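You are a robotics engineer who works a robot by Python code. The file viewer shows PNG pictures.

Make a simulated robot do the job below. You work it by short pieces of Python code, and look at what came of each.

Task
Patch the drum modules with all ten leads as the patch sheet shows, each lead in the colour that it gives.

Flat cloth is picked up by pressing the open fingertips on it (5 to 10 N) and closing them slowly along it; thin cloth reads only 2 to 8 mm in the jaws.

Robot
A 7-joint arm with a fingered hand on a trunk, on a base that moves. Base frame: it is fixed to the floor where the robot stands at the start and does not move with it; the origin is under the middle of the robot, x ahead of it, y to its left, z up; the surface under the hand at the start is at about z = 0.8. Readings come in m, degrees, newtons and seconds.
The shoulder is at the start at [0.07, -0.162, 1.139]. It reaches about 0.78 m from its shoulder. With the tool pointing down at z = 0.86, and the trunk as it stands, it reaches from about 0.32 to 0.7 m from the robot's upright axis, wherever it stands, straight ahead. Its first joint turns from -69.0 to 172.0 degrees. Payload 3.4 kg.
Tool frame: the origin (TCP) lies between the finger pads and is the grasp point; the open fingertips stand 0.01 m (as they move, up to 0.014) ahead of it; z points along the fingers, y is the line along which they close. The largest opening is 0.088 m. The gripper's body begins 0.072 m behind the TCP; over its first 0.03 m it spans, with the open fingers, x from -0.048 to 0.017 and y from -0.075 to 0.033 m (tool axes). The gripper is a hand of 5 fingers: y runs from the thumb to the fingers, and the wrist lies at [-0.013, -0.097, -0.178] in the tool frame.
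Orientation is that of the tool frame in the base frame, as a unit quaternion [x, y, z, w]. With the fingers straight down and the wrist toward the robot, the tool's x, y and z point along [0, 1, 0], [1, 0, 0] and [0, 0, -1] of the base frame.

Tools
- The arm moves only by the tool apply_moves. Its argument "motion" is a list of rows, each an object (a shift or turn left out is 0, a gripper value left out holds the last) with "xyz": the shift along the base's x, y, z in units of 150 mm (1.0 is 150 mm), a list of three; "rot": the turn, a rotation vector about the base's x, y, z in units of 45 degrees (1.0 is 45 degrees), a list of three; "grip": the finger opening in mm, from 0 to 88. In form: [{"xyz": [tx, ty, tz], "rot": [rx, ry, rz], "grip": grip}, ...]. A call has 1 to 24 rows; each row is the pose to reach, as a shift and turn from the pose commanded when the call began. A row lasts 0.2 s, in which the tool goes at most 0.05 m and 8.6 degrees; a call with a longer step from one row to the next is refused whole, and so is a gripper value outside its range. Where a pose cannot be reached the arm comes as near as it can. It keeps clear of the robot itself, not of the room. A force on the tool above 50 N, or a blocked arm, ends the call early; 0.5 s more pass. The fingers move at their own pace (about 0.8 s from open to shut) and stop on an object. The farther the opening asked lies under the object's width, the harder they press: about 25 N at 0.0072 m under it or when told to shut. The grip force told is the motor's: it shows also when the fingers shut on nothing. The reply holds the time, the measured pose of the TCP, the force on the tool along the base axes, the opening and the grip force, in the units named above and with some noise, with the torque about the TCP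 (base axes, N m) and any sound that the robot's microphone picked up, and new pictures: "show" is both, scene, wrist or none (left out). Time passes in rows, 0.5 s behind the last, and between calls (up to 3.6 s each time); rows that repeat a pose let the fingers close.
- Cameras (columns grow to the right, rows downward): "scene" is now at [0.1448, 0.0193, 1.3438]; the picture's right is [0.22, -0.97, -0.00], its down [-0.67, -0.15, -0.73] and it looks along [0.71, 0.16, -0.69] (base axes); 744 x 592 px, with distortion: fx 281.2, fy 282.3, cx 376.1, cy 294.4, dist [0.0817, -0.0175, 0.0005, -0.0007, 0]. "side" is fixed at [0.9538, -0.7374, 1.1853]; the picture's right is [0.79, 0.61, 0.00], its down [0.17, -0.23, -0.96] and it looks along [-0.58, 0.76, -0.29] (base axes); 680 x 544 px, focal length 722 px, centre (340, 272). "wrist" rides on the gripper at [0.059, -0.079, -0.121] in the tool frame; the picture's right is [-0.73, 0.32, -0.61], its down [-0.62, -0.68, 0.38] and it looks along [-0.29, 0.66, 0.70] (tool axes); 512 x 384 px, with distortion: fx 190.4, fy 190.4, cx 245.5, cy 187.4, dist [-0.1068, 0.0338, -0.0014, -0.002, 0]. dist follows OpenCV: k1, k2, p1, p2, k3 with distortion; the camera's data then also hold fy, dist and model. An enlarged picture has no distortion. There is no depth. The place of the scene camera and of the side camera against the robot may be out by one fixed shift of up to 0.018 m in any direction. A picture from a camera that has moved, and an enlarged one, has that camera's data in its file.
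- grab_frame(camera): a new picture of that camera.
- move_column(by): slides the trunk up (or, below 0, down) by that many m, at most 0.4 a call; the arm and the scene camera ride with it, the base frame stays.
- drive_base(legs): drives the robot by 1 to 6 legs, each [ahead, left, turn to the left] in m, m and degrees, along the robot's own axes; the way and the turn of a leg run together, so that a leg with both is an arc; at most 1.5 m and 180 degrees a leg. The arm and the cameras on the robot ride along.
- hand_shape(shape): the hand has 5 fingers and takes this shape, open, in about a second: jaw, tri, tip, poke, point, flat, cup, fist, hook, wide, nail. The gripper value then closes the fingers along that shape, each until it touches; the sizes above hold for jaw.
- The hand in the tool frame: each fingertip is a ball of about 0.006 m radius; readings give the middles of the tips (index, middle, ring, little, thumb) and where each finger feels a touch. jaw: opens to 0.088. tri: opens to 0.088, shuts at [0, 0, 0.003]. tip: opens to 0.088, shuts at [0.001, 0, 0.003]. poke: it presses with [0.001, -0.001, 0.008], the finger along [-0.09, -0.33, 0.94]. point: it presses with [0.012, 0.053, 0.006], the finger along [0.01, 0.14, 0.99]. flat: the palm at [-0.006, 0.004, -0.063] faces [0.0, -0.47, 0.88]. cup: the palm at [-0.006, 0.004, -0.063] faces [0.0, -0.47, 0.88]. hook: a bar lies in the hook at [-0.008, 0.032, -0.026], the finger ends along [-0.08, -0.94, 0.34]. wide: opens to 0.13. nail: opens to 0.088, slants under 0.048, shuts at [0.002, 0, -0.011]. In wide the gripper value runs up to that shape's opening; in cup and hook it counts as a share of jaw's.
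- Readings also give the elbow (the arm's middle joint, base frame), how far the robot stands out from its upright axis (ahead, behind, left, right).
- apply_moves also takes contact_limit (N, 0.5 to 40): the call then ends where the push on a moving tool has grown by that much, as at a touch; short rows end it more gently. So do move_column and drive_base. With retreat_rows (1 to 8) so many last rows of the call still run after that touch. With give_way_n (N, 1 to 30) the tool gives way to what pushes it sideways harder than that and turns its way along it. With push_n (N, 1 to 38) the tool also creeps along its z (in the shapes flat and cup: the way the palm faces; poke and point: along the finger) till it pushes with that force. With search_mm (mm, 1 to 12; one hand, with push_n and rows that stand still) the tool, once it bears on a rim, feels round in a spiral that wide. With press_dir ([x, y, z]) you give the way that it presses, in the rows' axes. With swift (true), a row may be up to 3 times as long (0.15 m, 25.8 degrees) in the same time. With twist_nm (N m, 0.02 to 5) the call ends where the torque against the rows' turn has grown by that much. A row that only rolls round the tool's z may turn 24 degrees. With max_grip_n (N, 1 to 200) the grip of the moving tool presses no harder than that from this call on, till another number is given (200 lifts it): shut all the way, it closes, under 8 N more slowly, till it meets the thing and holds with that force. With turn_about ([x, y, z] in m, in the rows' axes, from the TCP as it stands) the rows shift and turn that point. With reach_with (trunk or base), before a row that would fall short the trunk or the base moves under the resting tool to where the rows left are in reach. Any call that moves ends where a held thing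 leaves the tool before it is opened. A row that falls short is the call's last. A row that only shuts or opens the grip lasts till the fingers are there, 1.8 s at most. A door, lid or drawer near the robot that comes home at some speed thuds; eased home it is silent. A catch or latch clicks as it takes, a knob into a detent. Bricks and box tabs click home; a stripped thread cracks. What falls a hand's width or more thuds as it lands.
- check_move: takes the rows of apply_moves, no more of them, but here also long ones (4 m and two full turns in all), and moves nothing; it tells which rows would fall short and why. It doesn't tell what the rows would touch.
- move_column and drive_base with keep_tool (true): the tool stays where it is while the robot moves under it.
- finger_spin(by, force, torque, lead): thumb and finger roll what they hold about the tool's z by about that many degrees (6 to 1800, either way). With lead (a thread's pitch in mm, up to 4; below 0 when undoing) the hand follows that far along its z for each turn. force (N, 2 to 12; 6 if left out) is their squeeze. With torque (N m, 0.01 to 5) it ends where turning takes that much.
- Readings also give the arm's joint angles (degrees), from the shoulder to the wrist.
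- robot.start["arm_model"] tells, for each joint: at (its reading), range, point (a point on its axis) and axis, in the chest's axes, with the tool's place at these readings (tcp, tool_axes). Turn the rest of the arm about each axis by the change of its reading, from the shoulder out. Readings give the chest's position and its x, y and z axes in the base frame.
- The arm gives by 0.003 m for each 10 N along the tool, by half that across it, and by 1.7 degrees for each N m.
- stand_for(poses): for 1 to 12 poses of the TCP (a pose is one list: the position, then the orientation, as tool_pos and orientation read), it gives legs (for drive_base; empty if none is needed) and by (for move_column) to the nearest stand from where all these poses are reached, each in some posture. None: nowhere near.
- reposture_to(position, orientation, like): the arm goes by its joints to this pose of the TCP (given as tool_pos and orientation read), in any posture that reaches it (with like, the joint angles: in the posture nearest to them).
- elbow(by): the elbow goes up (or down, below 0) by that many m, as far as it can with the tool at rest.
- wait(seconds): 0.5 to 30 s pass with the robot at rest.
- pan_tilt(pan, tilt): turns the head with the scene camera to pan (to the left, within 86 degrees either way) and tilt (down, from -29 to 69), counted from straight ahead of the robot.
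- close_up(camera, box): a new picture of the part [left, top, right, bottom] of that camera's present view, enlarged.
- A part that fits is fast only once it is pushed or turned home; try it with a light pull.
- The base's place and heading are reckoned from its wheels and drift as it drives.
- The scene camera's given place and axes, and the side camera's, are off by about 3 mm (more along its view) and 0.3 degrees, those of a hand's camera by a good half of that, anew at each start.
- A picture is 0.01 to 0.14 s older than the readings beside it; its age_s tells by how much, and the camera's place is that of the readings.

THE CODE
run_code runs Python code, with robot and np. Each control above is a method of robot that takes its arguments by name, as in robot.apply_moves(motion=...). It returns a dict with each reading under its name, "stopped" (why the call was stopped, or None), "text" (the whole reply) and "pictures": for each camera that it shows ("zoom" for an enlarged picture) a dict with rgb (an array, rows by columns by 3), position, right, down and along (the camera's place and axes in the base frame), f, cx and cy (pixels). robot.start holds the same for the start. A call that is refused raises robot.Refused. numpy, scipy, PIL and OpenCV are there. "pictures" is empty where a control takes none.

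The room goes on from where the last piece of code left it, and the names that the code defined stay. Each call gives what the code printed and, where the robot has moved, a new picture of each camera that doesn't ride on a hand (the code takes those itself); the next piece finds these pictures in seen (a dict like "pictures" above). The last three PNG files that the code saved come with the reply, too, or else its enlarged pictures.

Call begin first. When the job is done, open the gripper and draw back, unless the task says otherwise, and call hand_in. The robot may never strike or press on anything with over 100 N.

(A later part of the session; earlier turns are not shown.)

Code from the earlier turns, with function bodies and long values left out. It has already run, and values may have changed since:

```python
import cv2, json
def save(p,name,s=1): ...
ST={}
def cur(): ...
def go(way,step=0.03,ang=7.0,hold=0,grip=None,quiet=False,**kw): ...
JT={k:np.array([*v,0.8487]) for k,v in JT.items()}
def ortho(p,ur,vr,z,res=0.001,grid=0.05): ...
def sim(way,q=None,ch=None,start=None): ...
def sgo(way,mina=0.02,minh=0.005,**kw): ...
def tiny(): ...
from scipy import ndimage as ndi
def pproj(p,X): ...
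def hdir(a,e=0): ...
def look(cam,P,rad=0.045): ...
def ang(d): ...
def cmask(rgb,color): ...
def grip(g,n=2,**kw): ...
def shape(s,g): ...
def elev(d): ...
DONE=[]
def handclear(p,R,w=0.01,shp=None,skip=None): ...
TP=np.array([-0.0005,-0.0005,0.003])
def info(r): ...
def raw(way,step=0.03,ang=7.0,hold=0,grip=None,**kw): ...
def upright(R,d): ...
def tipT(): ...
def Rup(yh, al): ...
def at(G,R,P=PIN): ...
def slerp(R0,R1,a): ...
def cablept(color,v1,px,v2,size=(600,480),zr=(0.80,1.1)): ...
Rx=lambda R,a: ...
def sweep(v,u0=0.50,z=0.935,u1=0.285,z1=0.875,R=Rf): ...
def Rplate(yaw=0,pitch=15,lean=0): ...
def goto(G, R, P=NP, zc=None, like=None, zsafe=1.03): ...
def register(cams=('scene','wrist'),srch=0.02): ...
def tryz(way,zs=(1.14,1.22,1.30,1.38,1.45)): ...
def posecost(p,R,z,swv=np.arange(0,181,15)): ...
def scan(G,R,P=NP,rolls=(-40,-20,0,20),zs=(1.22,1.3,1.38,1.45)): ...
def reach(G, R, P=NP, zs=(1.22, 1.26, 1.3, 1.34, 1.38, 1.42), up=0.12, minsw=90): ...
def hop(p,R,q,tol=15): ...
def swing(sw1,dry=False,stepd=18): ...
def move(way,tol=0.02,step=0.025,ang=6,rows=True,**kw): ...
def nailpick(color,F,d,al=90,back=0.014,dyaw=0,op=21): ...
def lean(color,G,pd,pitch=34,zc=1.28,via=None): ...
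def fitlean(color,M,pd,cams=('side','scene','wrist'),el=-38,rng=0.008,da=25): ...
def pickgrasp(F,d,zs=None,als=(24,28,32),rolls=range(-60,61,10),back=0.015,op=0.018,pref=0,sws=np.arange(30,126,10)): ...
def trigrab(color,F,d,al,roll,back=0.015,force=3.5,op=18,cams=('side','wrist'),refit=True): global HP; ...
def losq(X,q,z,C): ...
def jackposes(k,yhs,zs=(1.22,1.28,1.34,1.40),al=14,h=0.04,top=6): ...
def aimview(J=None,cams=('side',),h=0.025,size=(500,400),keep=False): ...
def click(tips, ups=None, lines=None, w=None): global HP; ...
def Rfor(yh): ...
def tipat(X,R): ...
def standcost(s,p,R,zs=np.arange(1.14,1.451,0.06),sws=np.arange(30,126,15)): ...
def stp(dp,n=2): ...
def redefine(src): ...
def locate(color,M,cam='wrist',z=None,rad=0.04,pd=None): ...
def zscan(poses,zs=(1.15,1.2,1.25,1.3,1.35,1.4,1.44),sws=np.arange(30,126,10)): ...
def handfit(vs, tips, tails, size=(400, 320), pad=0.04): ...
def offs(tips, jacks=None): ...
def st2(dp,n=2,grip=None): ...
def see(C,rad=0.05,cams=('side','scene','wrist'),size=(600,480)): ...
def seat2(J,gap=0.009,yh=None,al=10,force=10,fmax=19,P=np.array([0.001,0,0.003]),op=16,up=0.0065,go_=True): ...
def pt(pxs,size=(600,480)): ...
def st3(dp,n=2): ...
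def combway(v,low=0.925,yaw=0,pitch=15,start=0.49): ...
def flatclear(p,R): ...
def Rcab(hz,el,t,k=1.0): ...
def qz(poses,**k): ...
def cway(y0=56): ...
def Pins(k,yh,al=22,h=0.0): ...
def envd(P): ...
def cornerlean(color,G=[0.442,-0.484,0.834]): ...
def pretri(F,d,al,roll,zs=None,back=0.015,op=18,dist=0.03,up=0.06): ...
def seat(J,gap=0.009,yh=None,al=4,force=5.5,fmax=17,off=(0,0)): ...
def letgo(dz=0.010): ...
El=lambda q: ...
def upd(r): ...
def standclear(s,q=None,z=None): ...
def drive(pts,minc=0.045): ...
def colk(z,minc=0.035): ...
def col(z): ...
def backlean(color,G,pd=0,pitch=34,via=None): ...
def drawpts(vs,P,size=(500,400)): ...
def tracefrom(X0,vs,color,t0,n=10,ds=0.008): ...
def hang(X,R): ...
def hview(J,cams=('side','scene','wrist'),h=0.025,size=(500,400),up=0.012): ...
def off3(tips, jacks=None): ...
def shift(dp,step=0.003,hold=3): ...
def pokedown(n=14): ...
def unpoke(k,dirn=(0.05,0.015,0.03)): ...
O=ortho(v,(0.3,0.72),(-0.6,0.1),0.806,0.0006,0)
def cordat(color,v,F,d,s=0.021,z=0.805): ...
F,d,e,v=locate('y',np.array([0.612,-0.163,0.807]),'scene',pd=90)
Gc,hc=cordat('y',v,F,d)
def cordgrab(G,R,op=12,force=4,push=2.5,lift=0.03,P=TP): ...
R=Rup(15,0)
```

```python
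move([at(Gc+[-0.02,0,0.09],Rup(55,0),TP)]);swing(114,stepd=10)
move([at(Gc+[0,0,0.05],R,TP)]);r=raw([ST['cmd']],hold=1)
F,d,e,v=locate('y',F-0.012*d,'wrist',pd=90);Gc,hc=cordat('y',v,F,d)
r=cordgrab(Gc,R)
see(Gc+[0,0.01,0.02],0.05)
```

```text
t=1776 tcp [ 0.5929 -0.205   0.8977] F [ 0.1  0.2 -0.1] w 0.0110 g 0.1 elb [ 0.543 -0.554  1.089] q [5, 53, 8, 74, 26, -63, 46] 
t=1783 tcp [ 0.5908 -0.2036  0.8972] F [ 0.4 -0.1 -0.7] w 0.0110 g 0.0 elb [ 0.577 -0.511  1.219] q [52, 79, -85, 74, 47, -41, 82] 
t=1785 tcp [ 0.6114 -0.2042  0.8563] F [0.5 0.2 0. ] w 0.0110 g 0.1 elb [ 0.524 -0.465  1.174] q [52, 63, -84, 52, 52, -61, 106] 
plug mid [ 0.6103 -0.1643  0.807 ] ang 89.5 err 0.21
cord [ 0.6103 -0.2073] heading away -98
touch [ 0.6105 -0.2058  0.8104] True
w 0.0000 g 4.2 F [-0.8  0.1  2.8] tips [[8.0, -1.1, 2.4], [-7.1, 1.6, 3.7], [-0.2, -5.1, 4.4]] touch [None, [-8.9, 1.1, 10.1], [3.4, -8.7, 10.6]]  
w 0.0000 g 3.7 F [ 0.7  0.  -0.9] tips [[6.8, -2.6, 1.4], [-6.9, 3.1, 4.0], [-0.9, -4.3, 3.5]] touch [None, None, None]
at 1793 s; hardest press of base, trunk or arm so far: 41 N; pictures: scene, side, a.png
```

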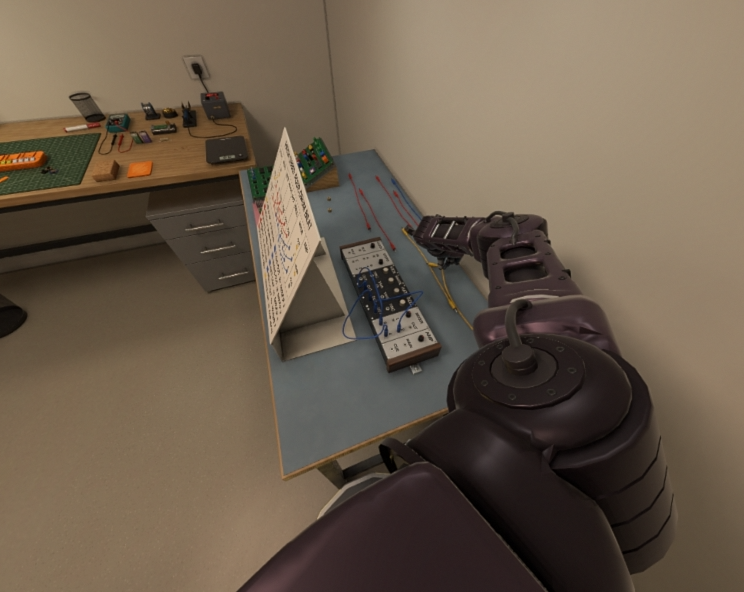

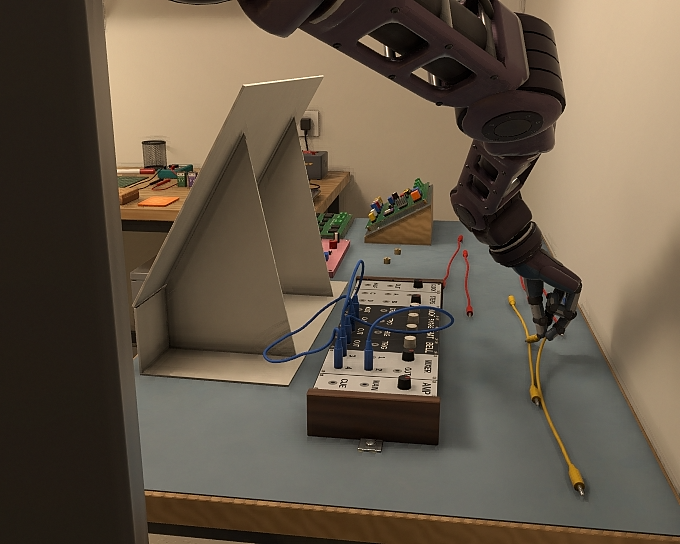

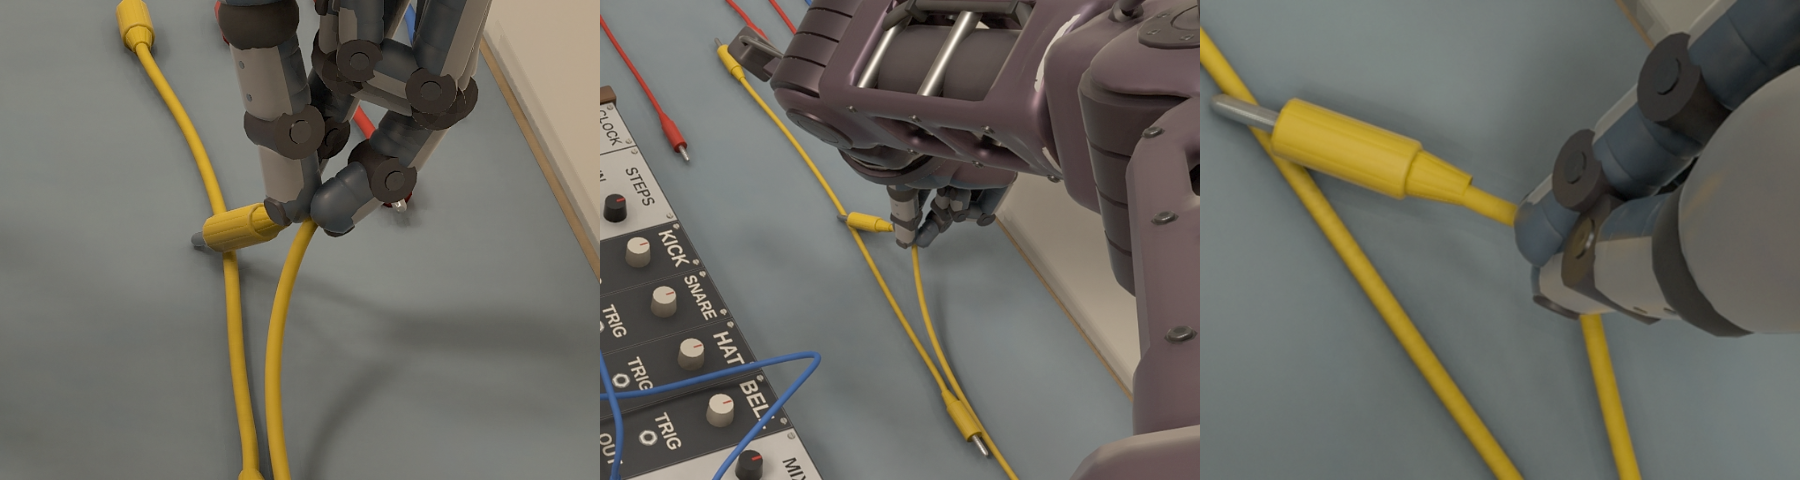

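```python
p,R=ST['cmd'];way=[(p+[0,0,0.035],R),at([0.595,-0.25,0.90],Rup(35,0),TP),at([0.56,-0.32,0.93],Rup(60,0),TP)];print(sim(way))
move(way,step=0.015);r=upd(robot.wait(seconds=0.8));info(r)
p,R=cur();see(p+R@np.array([0.015,0,0.025]),0.055)
```

```text
{'q': array([ 47.,  98., -88., 110.,  30., -47., 102.]), 'arm': 0.024, 'hand': 0.047, 'marg': 16, 'err': 0.0, 'jump': 11, 'sw': 123}
planner
t=1797 tcp [ 0.5609 -0.3207  0.9326] F [-0.3 -0.2  0.3] w 0.0000 g 3.2 elb [ 0.605 -0.556  1.313] q [-1, 101, -48, 110, 25, -42, 116] 
w 0.0000 g 4.0 F [ 0.7 -0.4 -0.6] tips [[6.8, -2.6, 1.4], [-6.9, 3.1, 4.0], [0.1, -3.6, 4.7]] touch [None, None, None]
at 1798 s; hardest press of base, trunk or arm so far: 41 N; pictures: scene, side, a.png
```

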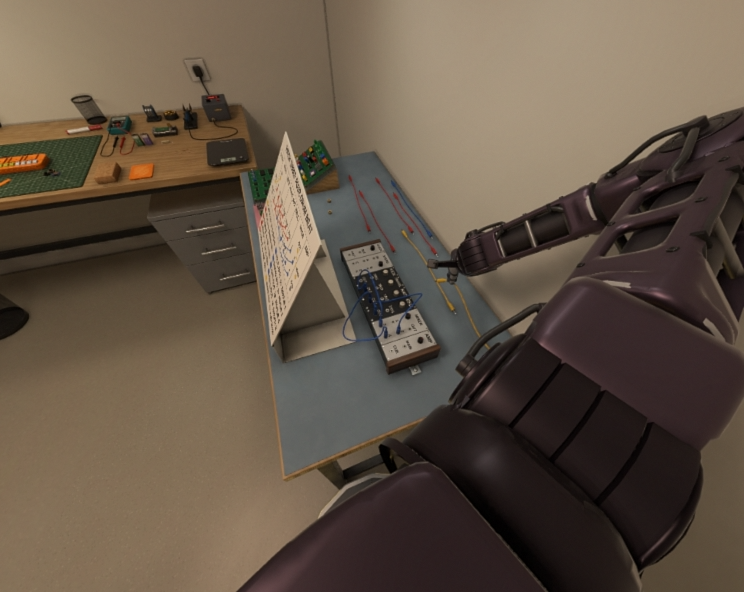

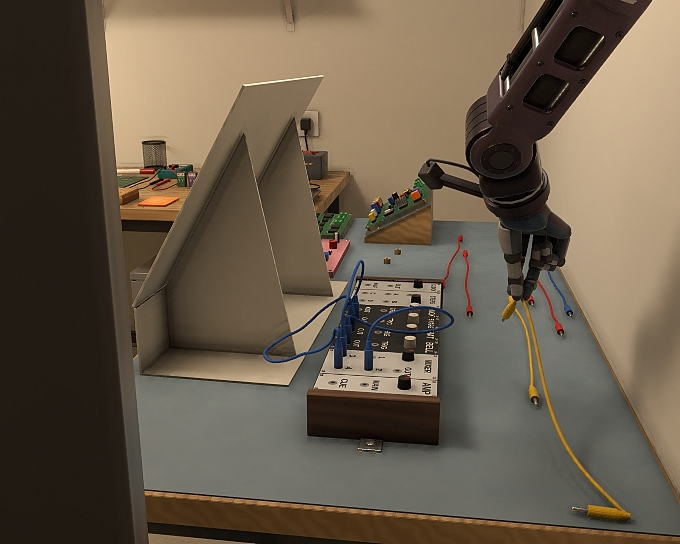

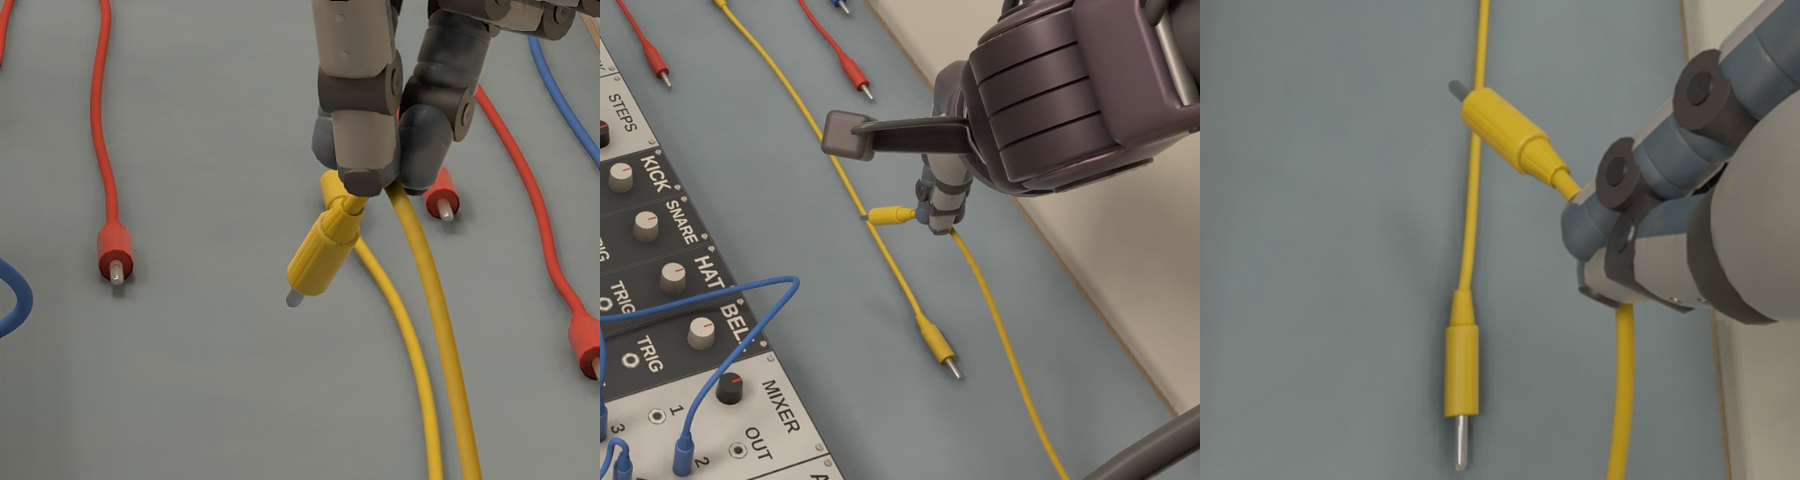

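```python
Xa,res=pt([(355,200),(917,214),(1565,182)]);Xb,res2=pt([(290,303),(863,217),(1452,84)]);p,R=cur();dd=(Xb-Xa)/np.linalg.norm(Xb-Xa)
print(Xa,Xb,res,res2,np.linalg.norm(Xa-Xb),'top',(Xa-p)@R*1e3,'dir',dd@R,ang(dd),elev(dd))
F2,d2,e,v=locate('y',np.array([0.6,-0.555,0.807]),'side',pd=180)
```

```text
[ 0.5589 -0.304   0.9135] [ 0.5501 -0.2709  0.8777] [0.5 0.3 0.8] [0.2 1.  0.9] 0.04951171193764499 top [10.1011 13.4714 18.8529] dir [0.4856 0.4901 0.7239] 104.83995152855537 -46.375984003664755
plug mid [ 0.6202 -0.5478  0.807 ] ang 175.2 err 0.26
at 1801 s; hardest press of base, trunk or arm so far: 41 N; pictures: 2390_zoom.png
```

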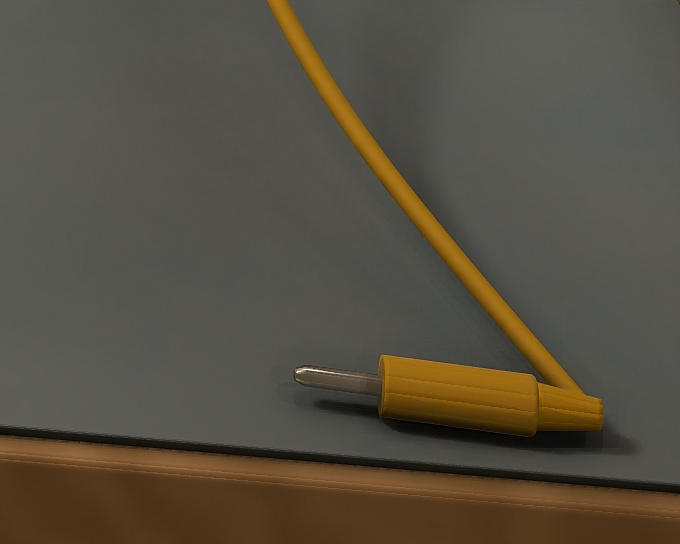

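```python
J=JT['M_O'];dt=dd@R;HP=((Xb-p)@R-0.014*dt,dt)
for yh in range(-30,200,20):
    R1=upright(Rup(yh,0),dt);o=qz([tipat(J+[0,0,0.03],R1),tipat(J,R1)],zs=(1.3,1.38,1.45))
    print(yh,o,handclear(*tipat(J-[0,0,0.005],R1),0.003,'tri')[0][:2])
```

```text
-30 (0.63, 1.45, 120, [45, 59, -91, 58, 110, -70, 120], 'marg', 11, 'arm', 0.13) (36.5, 'M2')
-10 (0.9, 1.45, 120, [50, 56, -97, 57, 102, -72, 108], 'marg', 8, 'arm', 0.148) (35.3, 'M2')
10 (0.93, 1.45, 120, [53, 54, -101, 60, 94, -73, 99], 'marg', 7, 'arm', 0.128) (34.8, 'M2')
30 (0.82, 1.45, 120, [56, 53, -105, 65, 84, -72, 91], 'marg', 8, 'arm', 0.102) (33.1, 'M2')
50 (0.67, 1.45, 120, [57, 52, -108, 72, 73, -71, 84], 'marg', 9, 'arm', 0.081) (31.3, 'M2')
70 (0.55, 1.45, 120, [58, 53, -111, 80, 61, -70, 77], 'marg', 11, 'arm', 0.068) (29.6, 'M2')
90 (0.41, 1.45, 120, [57, 55, -112, 88, 48, -68, 70], 'marg', 12, 'arm', 0.07) (28.1, 'M2')
110 (0.25, 1.45, 120, [54, 58, -110, 95, 34, -66, 60], 'marg', 14, 'arm', 0.088) (27.1, 'M2')
130 (0.02, 1.45, 120, [48, 62, -105, 100, 21, -62, 48], 'marg', 18, 'arm', 0.116) (25.9, 'M2')
150 (-0.14, 1.45, 120, [36, 66, -94, 103, 10, -54, 31], 'marg', 26, 'arm', 0.096) (25.4, 'M2')
170 (-0.2, 1.45, 110, [1, 67, -53, 104, 9, -43, -1], 'marg', 37, 'arm', 0.068) (26.5, 'M2')
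190 (-0.14, 1.45, 90, [-24, 53, -12, 102, 31, -37, -61], 'marg', 41, 'arm', 0.069) (29.1, 'M2')
at 1801 s; hardest press of base, trunk or arm so far: 41 N; pictures: none, as the robot has not moved
```

```python
p,R=ST['cmd'];T0=np.array([0.553,-0.215,0.8025]);p0=T0-R@tipT();h=hdir(105)
way=[(p0+[0,0,0.02],R),(p0,R),(p0+0.012*h+[0,0,0.004],R),(p0+0.028*h+[0,0,0.009],R),(p0+0.045*h+[0,0,0.009],R)]
print(sim(way));r=sgo(way,step=0.005,hold=2)
p,R=cur();see(p+R@np.array([0.01,0.01,0.025]),0.055)
```

```text
{'q': array([ 13.,  71., -39.,  78.,  34., -47.,  77.]), 'arm': 0.036, 'hand': 0.087, 'marg': 34, 'err': 0.0, 'jump': 9, 'sw': 99}
t=1808 tcp [ 0.5522 -0.2225  0.8668] F [0.4 0.2 0.1] w 0.0000 g 4.0 elb [ 0.578 -0.532  1.169] q [14, 71, -40, 79, 34, -47, 78]
at 1808 s; hardest press of base, trunk or arm so far: 41 N; pictures: scene, side, a.png
```

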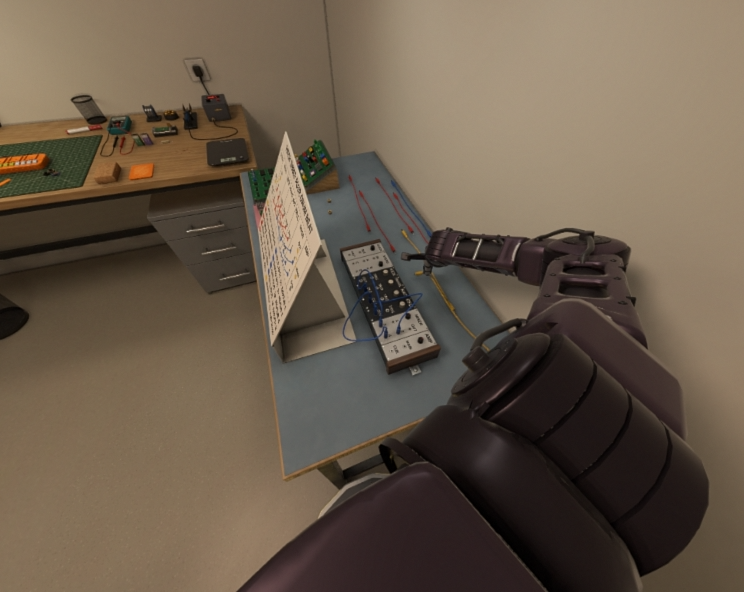

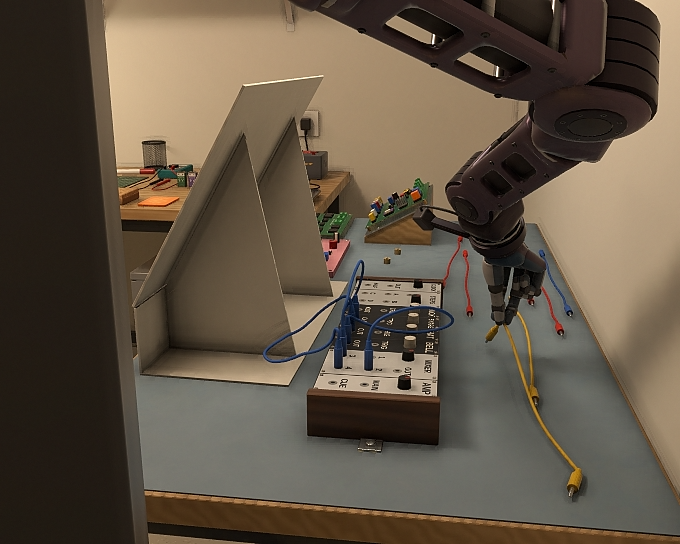

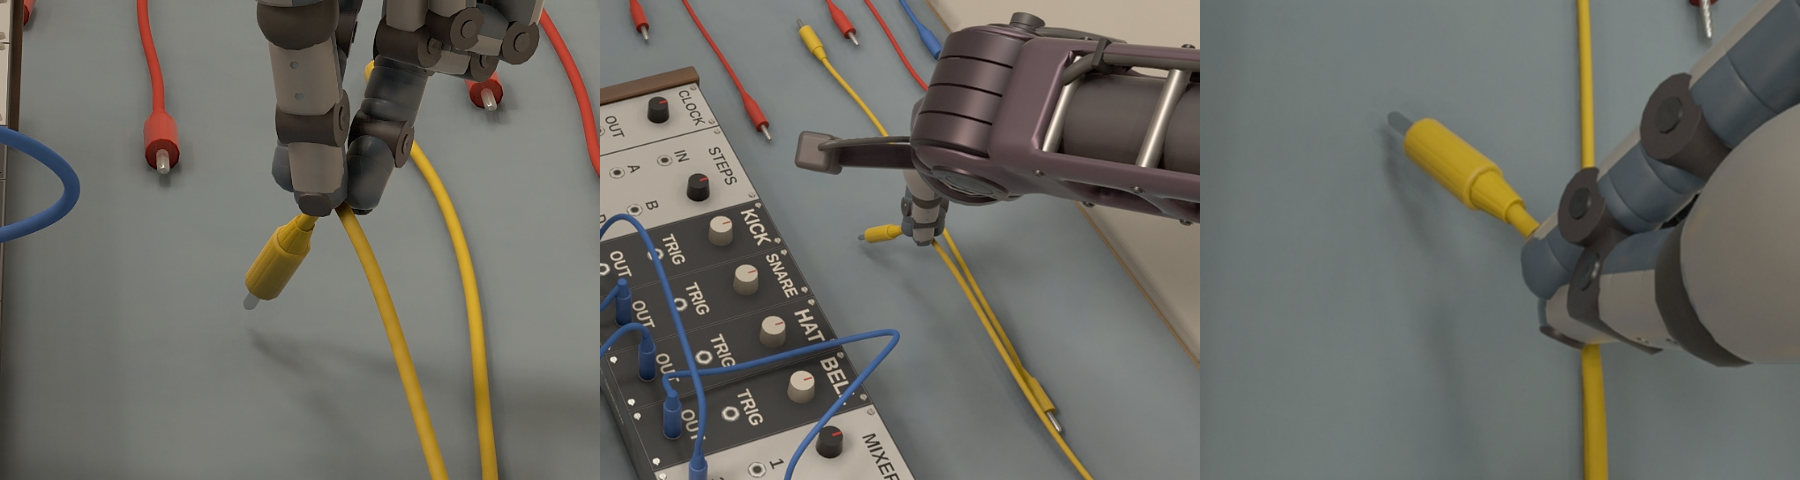

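```python
R=Rup(112,0);T0=np.array([0.484,-0.185,0.828]);p0=T0-R@tipT();h=hdir(165)
way=[(ST['cmd'][0]+[0.0,0,0.02],ST['cmd'][1]),(p0-0.015*h,R),(p0,R),(p0+0.04*h+[0,0,0.008],R)]
print(sim(way),handclear(*way[-1],0.003,'tri'));move(way[:2],step=0.012);r=sgo(way[2:],step=0.005,hold=2,contact_limit=3)
p,R=cur();see(p+R@np.array([0.01,0.01,0.025]),0.055)
```

```text
{'q': array([ 26.,  72., -49.,  69.,  91., -29., -14.]), 'arm': 0.057, 'hand': 0.078, 'marg': 33, 'err': 0.0, 'jump': 21, 'sw': 100} [(34.5, 'case', [7, 9, 3]), (35.2, 'knob', [7, 9, 3]), (78.7, 'mat', [0, -10, 3])]
t=1811 tcp [ 0.5436 -0.2101  0.8822] F [-0.1  0.4 -0.3] w 0.0000 g 3.5 elb [ 0.576 -0.531  1.187] q [17, 73, -40, 62, 107, -30, -34] 
t=1814 tcp [ 0.4904 -0.1964  0.8892] F [ 0.8 -0.1  0.6] w 0.0000 g 4.4 elb [ 0.569 -0.518  1.183] q [25, 72, -46, 70, 89, -29, -13]
at 1815 s; hardest press of base, trunk or arm so far: 41 N; pictures: scene, side, a.png
```

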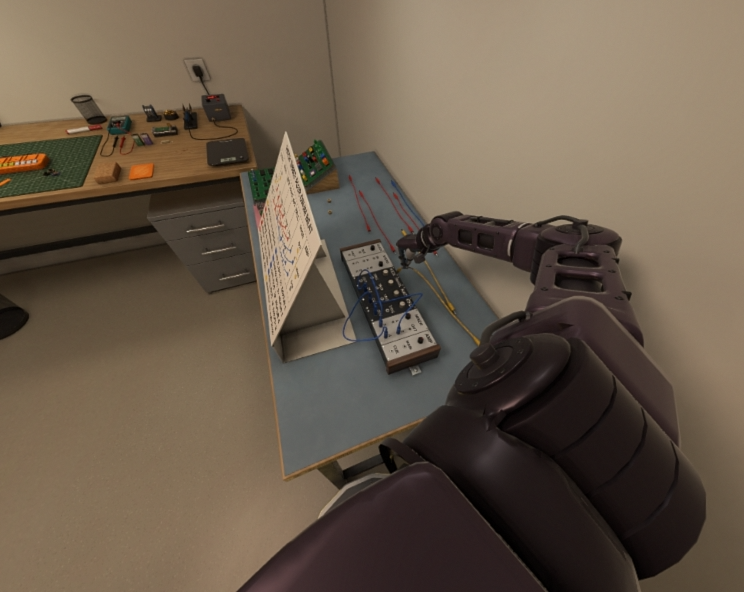

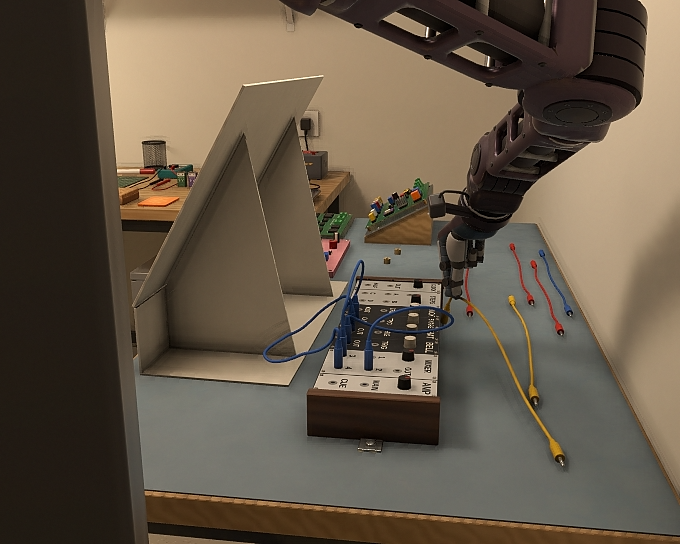

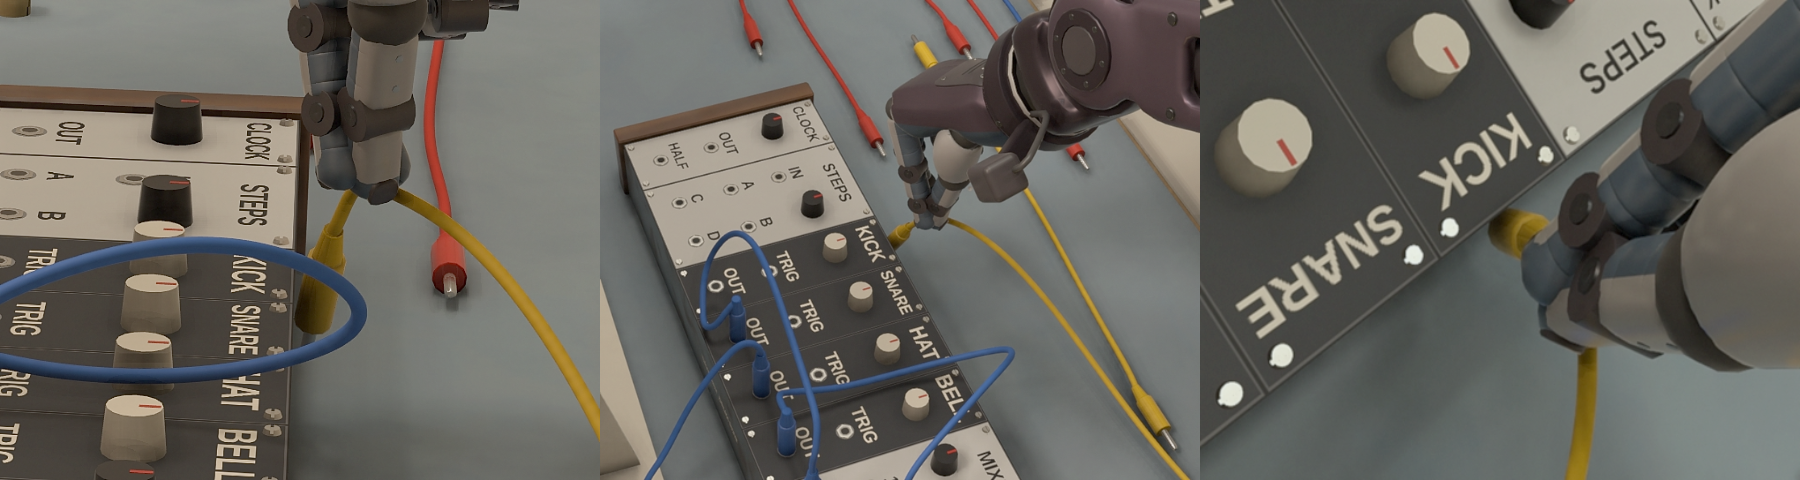

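```python
p,R=ST['cmd'];r=sgo([(p+[-0.026,0.002,-0.004],R)],step=0.005,hold=3,contact_limit=3)
i1=look('side',np.array([0.485,-0.19,0.86]),0.05)
r=sgo([(p+[0.035,0,0.015],R)],step=0.01,hold=4)
p,R=cur();see(p+R@np.array([0.01,0.01,0.025]),0.055)
save(np.hstack([cv2.resize((255*(v['rgb']/255.)**0.7).astype('u1'),(500,400)) for v in [i1]+ST['vs']]),'a.png')
```

```text
t=1817 tcp [ 0.465  -0.1954  0.8842] F [ 0.   1.2 -0.1] w 0.0000 g 4.3 elb [ 0.561 -0.517  1.174] q [26, 70, -48, 72, 81, -30, -5] 
t=1819 tcp [ 0.5276 -0.1958  0.9055] F [-0.6  0.2  0.2] w 0.0000 g 3.8 elb [ 0.576 -0.524  1.188] q [22, 74, -42, 66, 99, -32, -25]
at 1820 s; hardest press of base, trunk or arm so far: 41 N; pictures: scene, side, a.png
```

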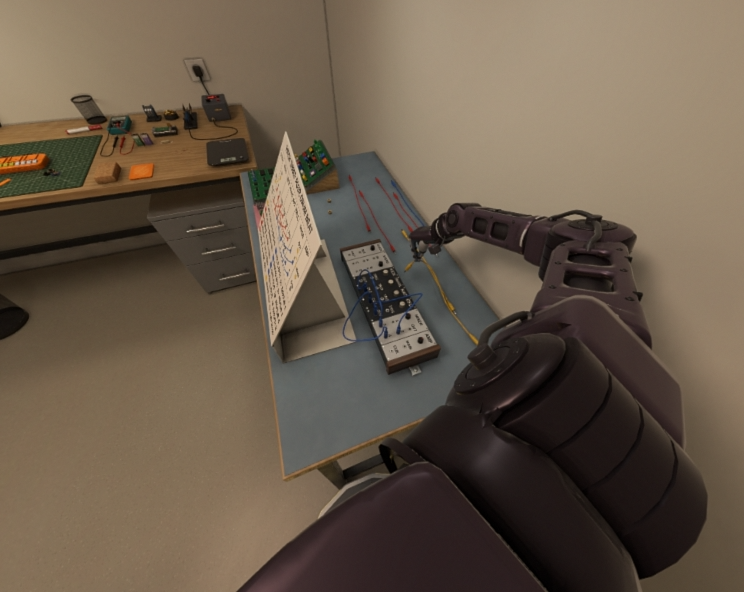

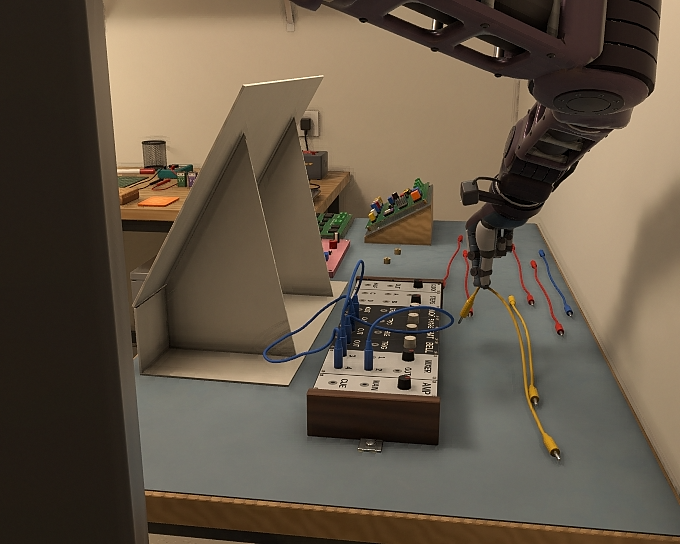

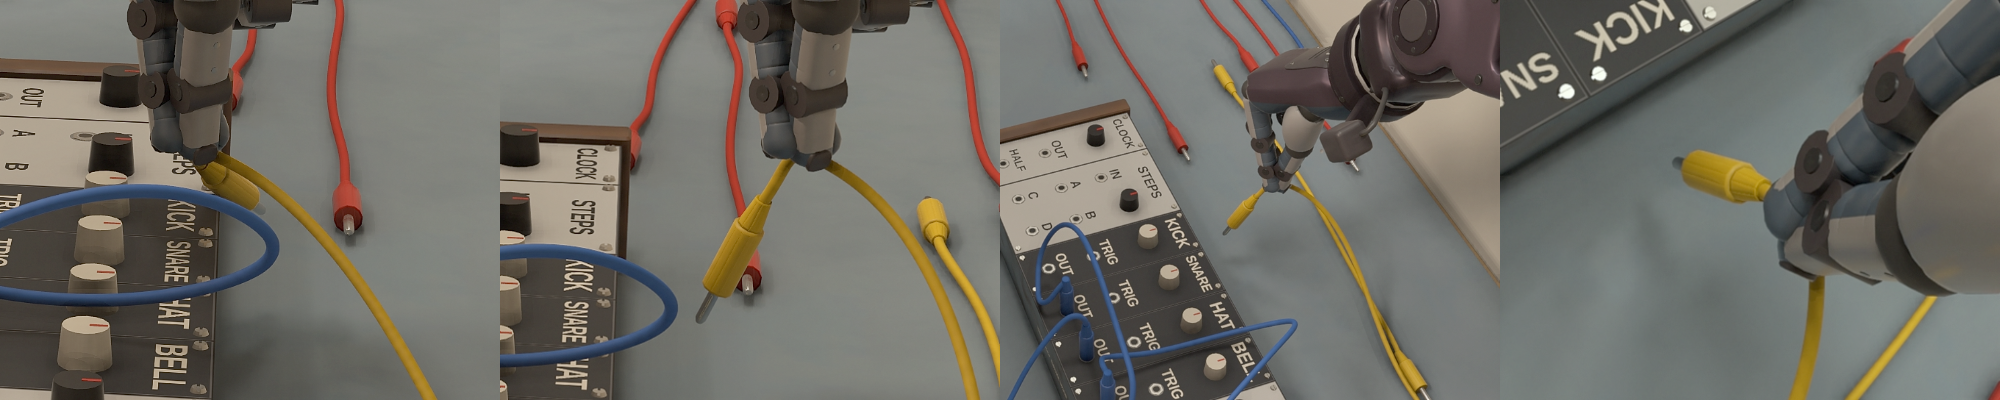

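```python
Xa,res=pt([(263,201),(254,199),(262,193)],size=(500,400));Xb,res2=pt([(198,323),(224,235),(173,160)],size=(500,400));p,R=cur();dd=(Xb-Xa)/np.linalg.norm(Xb-Xa)
print(res,res2,np.linalg.norm(Xa-Xb),'top',(Xa-p)@R*1e3,'dir',dd@R,ang(dd),elev(dd))
dt=dd@R;HP=((Xb-p)@R-0.014*dt,dt)
def Rhang(yh,k=1.0):
    R0=Rup(yh,0);return slerp(R0,upright(R0,HP[1]),k)
for yh in range(50,171,20):
    R1=Rhang(yh,0.8);o=qz([tipat(J+[0,0,0.03],R1),tipat(J,R1)],zs=(1.3,1.38,1.45));print(yh,o)
```

```text
[1.3 0.8 1. ] [1.2 1.1 2.2] 0.04650463553570813 top [ 7.0034 11.7124 26.4484] dir [0.258  0.3276 0.9089] 150.36649556653268 -65.43963442429862
50 (0.18, 1.45, 120, [50, 65, -104, 97, 41, -64, 116], 'marg', 16, 'arm', 0.111)
70 (-0.01, 1.45, 120, [44, 67, -98, 100, 31, -60, 102], 'marg', 21, 'arm', 0.098)
90 (-0.13, 1.45, 120, [35, 70, -89, 101, 23, -52, 84], 'marg', 28, 'arm', 0.083)
110 (-0.17, 1.45, 120, [25, 72, -78, 101, 20, -43, 64], 'marg', 38, 'arm', 0.071)
130 (-0.18, 1.45, 90, [-18, 57, -16, 99, 34, -44, 5], 'marg', 36, 'arm', 0.069)
150 (-0.2, 1.45, 90, [-18, 57, -13, 96, 51, -41, -28], 'marg', 40, 'arm', 0.068)
170 (-0.2, 1.45, 90, [-16, 58, -13, 91, 68, -42, -61], 'marg', 38, 'arm', 0.069)
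at 1820 s; hardest press of base, trunk or arm so far: 41 N; pictures: none, as the robot has not moved
```

```python
R1=Rhang(118,0.9)
move([tipat([0.50,-0.22,0.905],slerp(R,R1,0.5)),tipat([0.48,-0.29,0.905],R1)],step=0.015);colk(1.42)
way=[tipat([0.445,-0.365,0.90],R1),tipat(J+[0,-0.002,0.022],R1)];print(sim(way));move(way,step=0.012);r=upd(robot.wait(seconds=0.6))
def hview(J,cams=('side','scene','wrist'),h=0.025,size=(500,400),up=0.012):
    ST['av']=[];C=J+[0,0,up]
    for c in cams:
        v=look(c,C,h*1.15);c0=pproj(v,C[None])[0];D=(C-v['position'])@v['along'];s=size[0]/(2*h*v['f']/D)
        A=np.array([[s,0,size[0]/2-s*c0[0]],[0,s,size[1]/2-s*c0[1]]]);im=cv2.warpAffine((255*(v['rgb']/255.)**0.7).astype('u1'),A,size,flags=cv2.INTER_CUBIC)
        uv=A@[*pproj(v,J[None])[0],1];cv2.circle(im,tuple(int(round(t*8)) for t in uv),12,(0,255,255),-1,cv2.LINE_AA,3);print(c,uv.round(0).astype(int),end=' ')
        ST['av'].append((v,A,im))
    print();save(np.hstack([a[2] for a in ST['av']]),'a.png')
hview(J,h=0.045,up=0.032)
```

```text
t=1822 tcp [ 0.4822 -0.2951  0.9819] F [ 0.4 -0.3 -0.5] w 0.0000 g 3.6 elb [ 0.604 -0.55   1.274] q [24, 91, -45, 108, 64, -54, 17] 
{'q': array([ 11.,  73., -58., 105.,  26., -46.,  46.]), 'arm': 0.052, 'hand': 0.131, 'marg': 35, 'err': 0.0, 'jump': 8, 'sw': 112}
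t=1829 tcp [ 0.4334 -0.3761  0.9461] F [ 0.2 -0.7 -0. ] w 0.0000 g 4.0 elb [ 0.584 -0.549  1.312] q [11, 73, -58, 106, 26, -47, 47] 
side [246 363] scene [235 280] wrist [174 184]
at 1831 s; hardest press of base, trunk or arm so far: 41 N; pictures: scene, side, a.png
```

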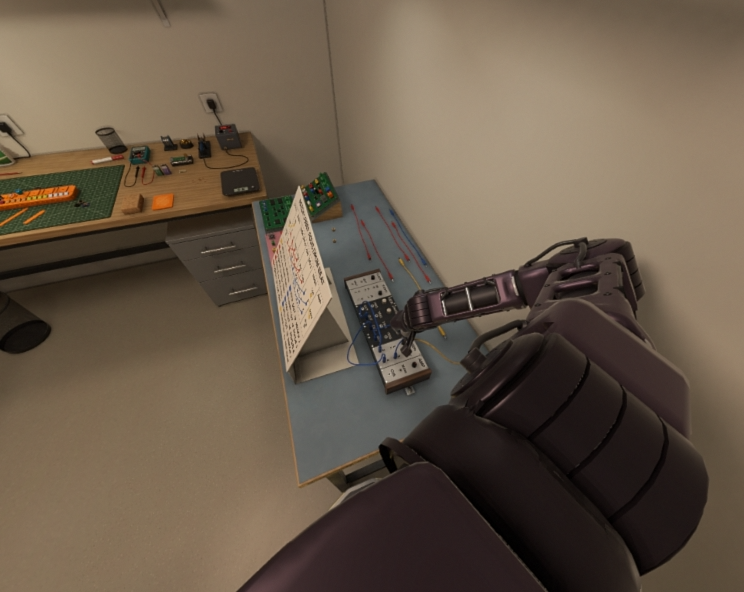

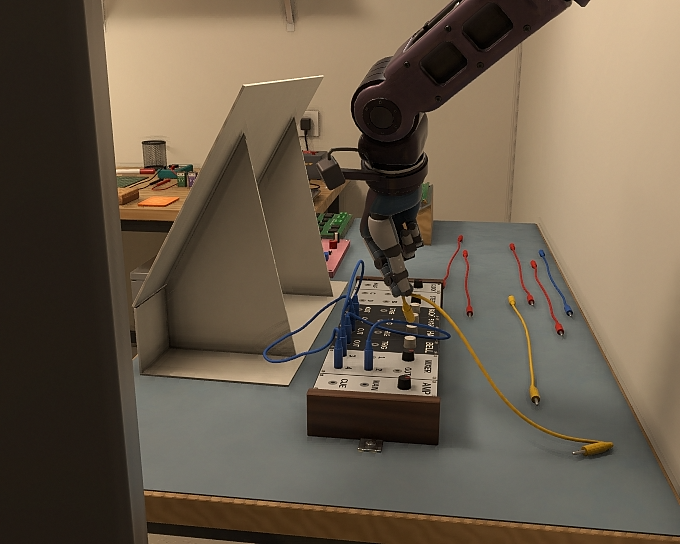

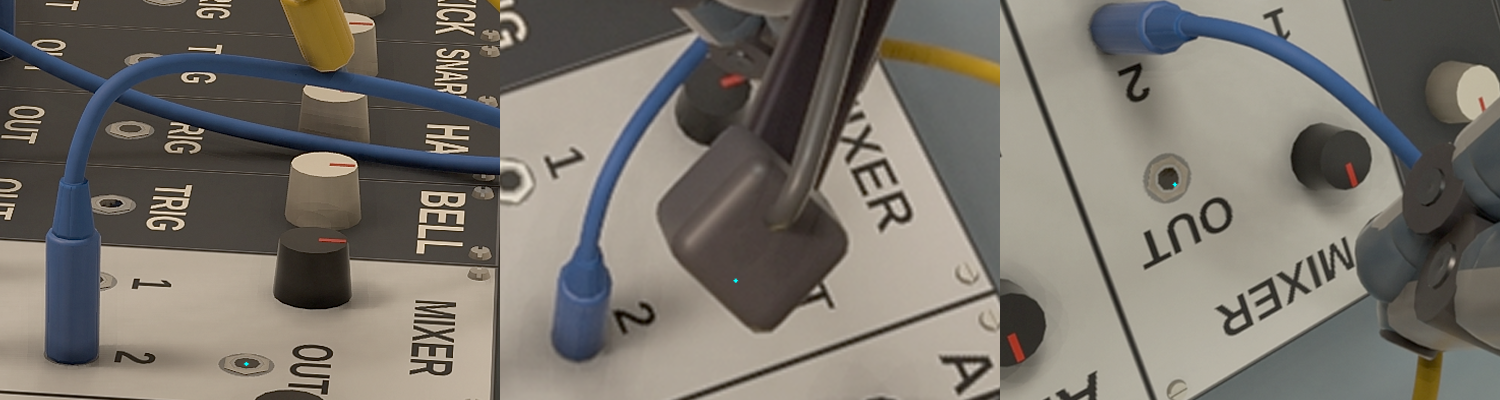

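```python
way=[tipat([0.436,-0.36,0.925],R1),tipat([0.436,-0.39,0.925],R1),tipat(J+[0.002,-0.012,0.04],R1),tipat(J+[0,-0.004,0.02],R1)];print(sim(way))
move(way,step=0.012);r=upd(robot.wait(seconds=0.6))
hview(J,h=0.05,up=0.036)
```

```text
{'q': array([ 11.,  73., -58., 105.,  26., -46.,  47.]), 'arm': 0.044, 'hand': 0.129, 'marg': 26, 'err': 0.0, 'jump': 5, 'sw': 113}
t=1838 tcp [ 0.4338 -0.3782  0.9458] F [-0.   0.1 -0.2] w 0.0000 g 4.0 elb [ 0.584 -0.548  1.312] q [10, 73, -58, 106, 25, -47, 47] 
side [246 365] scene [235 281] wrist [172 185]
at 1839 s; hardest press of base, trunk or arm so far: 41 N; pictures: scene, side, a.png
```

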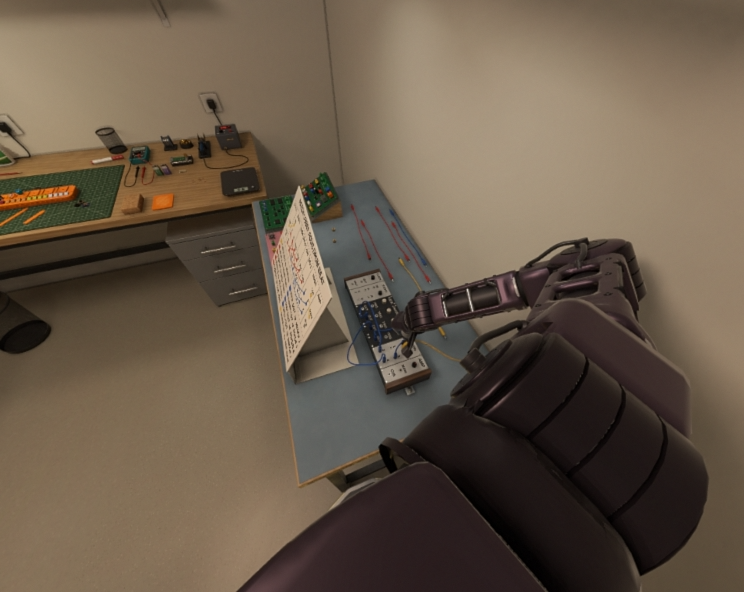

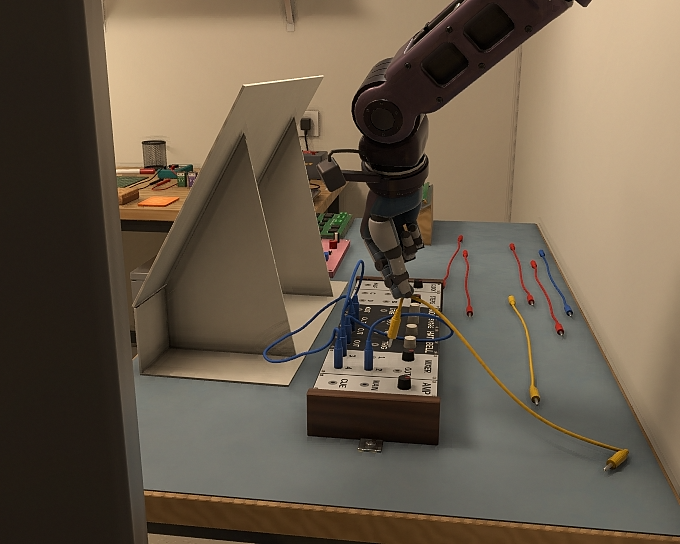

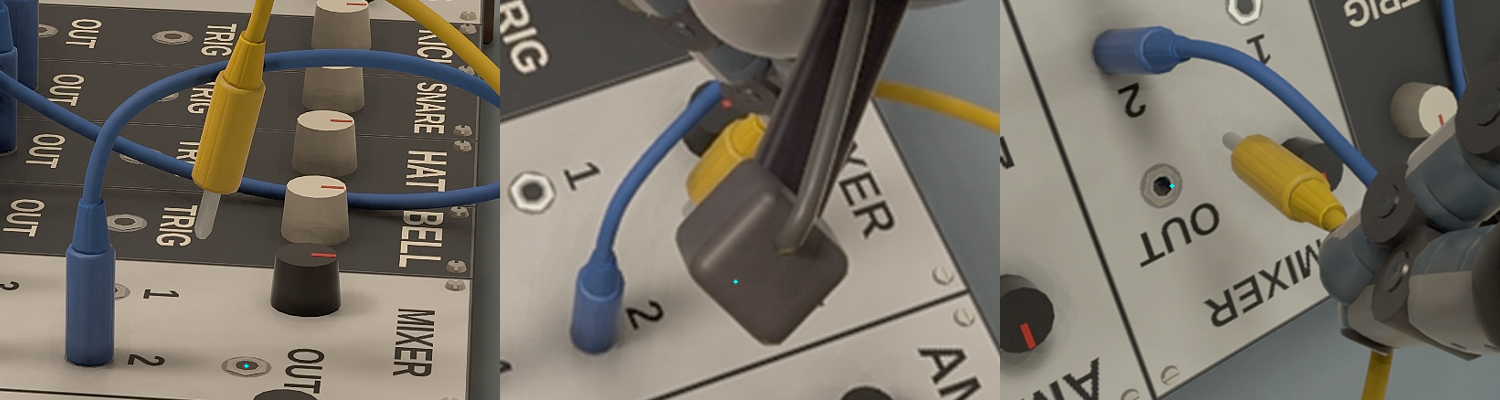

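```python
jk=[(246,366),None,(161,185)]
e=off3([(202,238),None,(225,135)],jk);g=off3([(252,42),None,(338,218)],jk);dd=(e-g)/np.linalg.norm(e-g);print(ang(dd),elev(dd))
p,R=ST['cmd'];HP=((J+e-p)@R-0.014*dd@R,dd@R)
R2=upright(R,HP[1]);print(np.degrees(np.arccos(-R2[2,2])),ang(-R2[:,2]),sim([tipat(J+[0,0,0.01],R2)]),handclear(*tipat(J-[0,0,0.012],R2),0.003,'tri')[:2])
```

```text
tip - jack [-10.2   7.2  24.3] [0.2 0.2]
tip - jack [-0.1  0.4 69.7] [0.5 0.5]
145.95511589620165 -74.91038671148117
37.1231637895871 152.35799943703068 {'q': array([ 19.,  63., -60.,  98.,  33., -66.,  34.]), 'arm': 0.071, 'hand': 0.107, 'marg': 15, 'err': 0.0, 'jump': 6, 'sw': 99} [(20.3, 'M2', [7, 12, -1]), (43.3, 'M3', [7, 23, -24])]
at 1839 s; hardest press of base, trunk or arm so far: 41 N; pictures: none, as the robot has not moved
```

```python
R2=slerp(R,R2,0.65);move([tipat(J+[0,0,0.022],R2),tipat(J+[0,0,0.009],R2)],step=0.006,ang=3);r=upd(robot.wait(seconds=0.6))
hview(J,h=0.04,up=0.026)
```

```text
t=1843 tcp [ 0.4335 -0.3791  0.9317] F [-0.2  0.1 -0.3] w 0.0000 g 3.9 elb [ 0.563 -0.538  1.285] q [15, 67, -59, 102, 30, -59, 38] 
side [246 349] scene [237 273] wrist [180 167]
at 1844 s; hardest press of base, trunk or arm so far: 41 N; pictures: scene, side, a.png
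```

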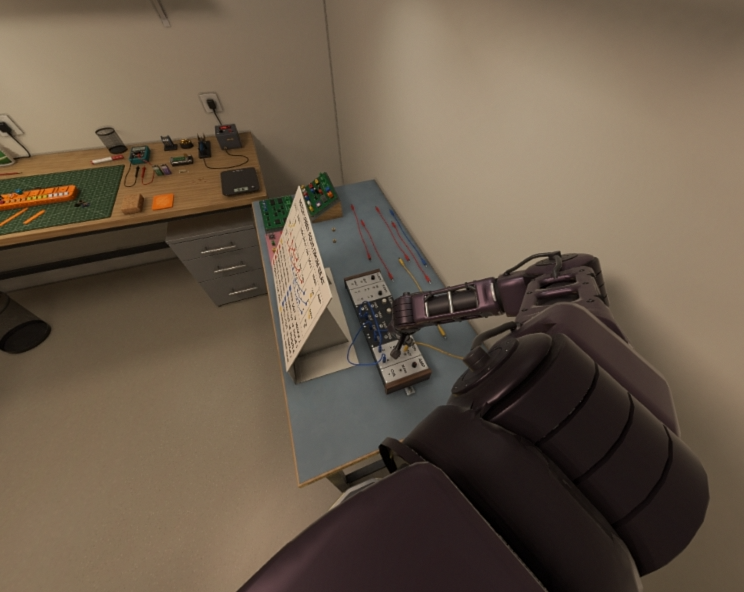

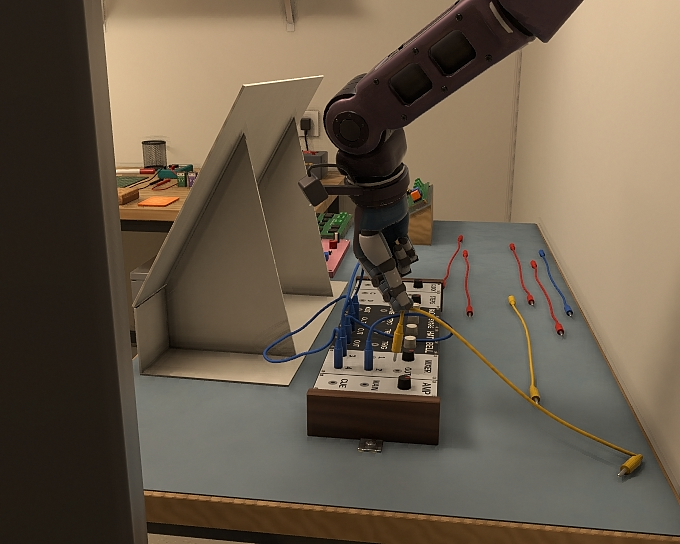

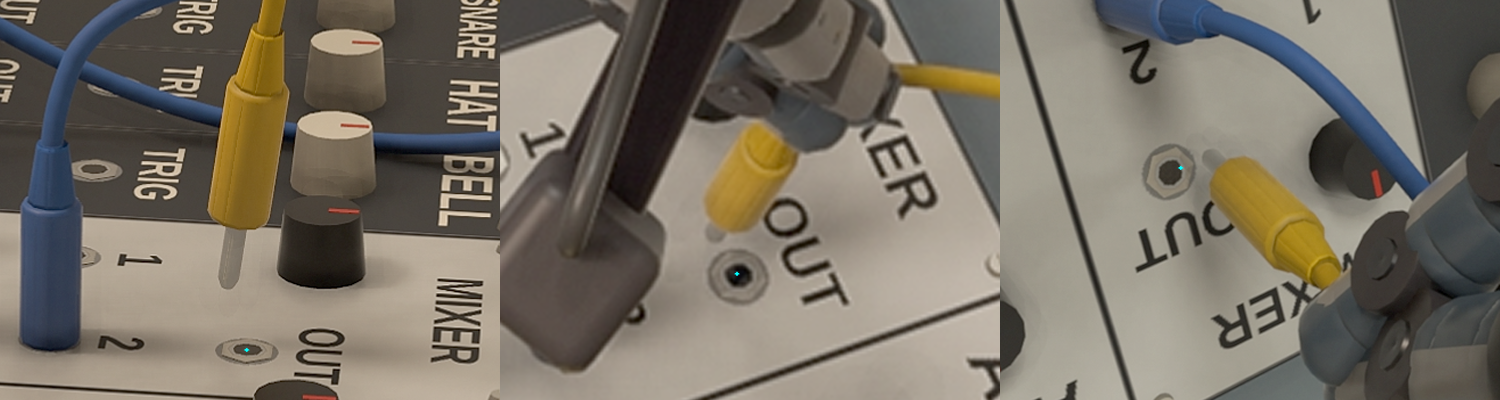

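```python
jk=[(247,351),(238,275),(169,172)]
e=off3([(228,289),(211,238),(206,152)],jk);g=off3([(268,33),None,(325,272)],jk)
shift([-e[0],-e[1],0.003-e[2]],hold=5);hview(J,h=0.025,up=0.008)
```

```text
tip - jack [-3.8  4.   8.7] [0.3 0.1 0.2]
tip - jack [ 2.1 -2.8 55.9] [0.1 0.1]
side [248 274] scene [243 236] wrist [215 185]
at 1847 s; hardest press of base, trunk or arm so far: 41 N; pictures: scene, side, a.png
```

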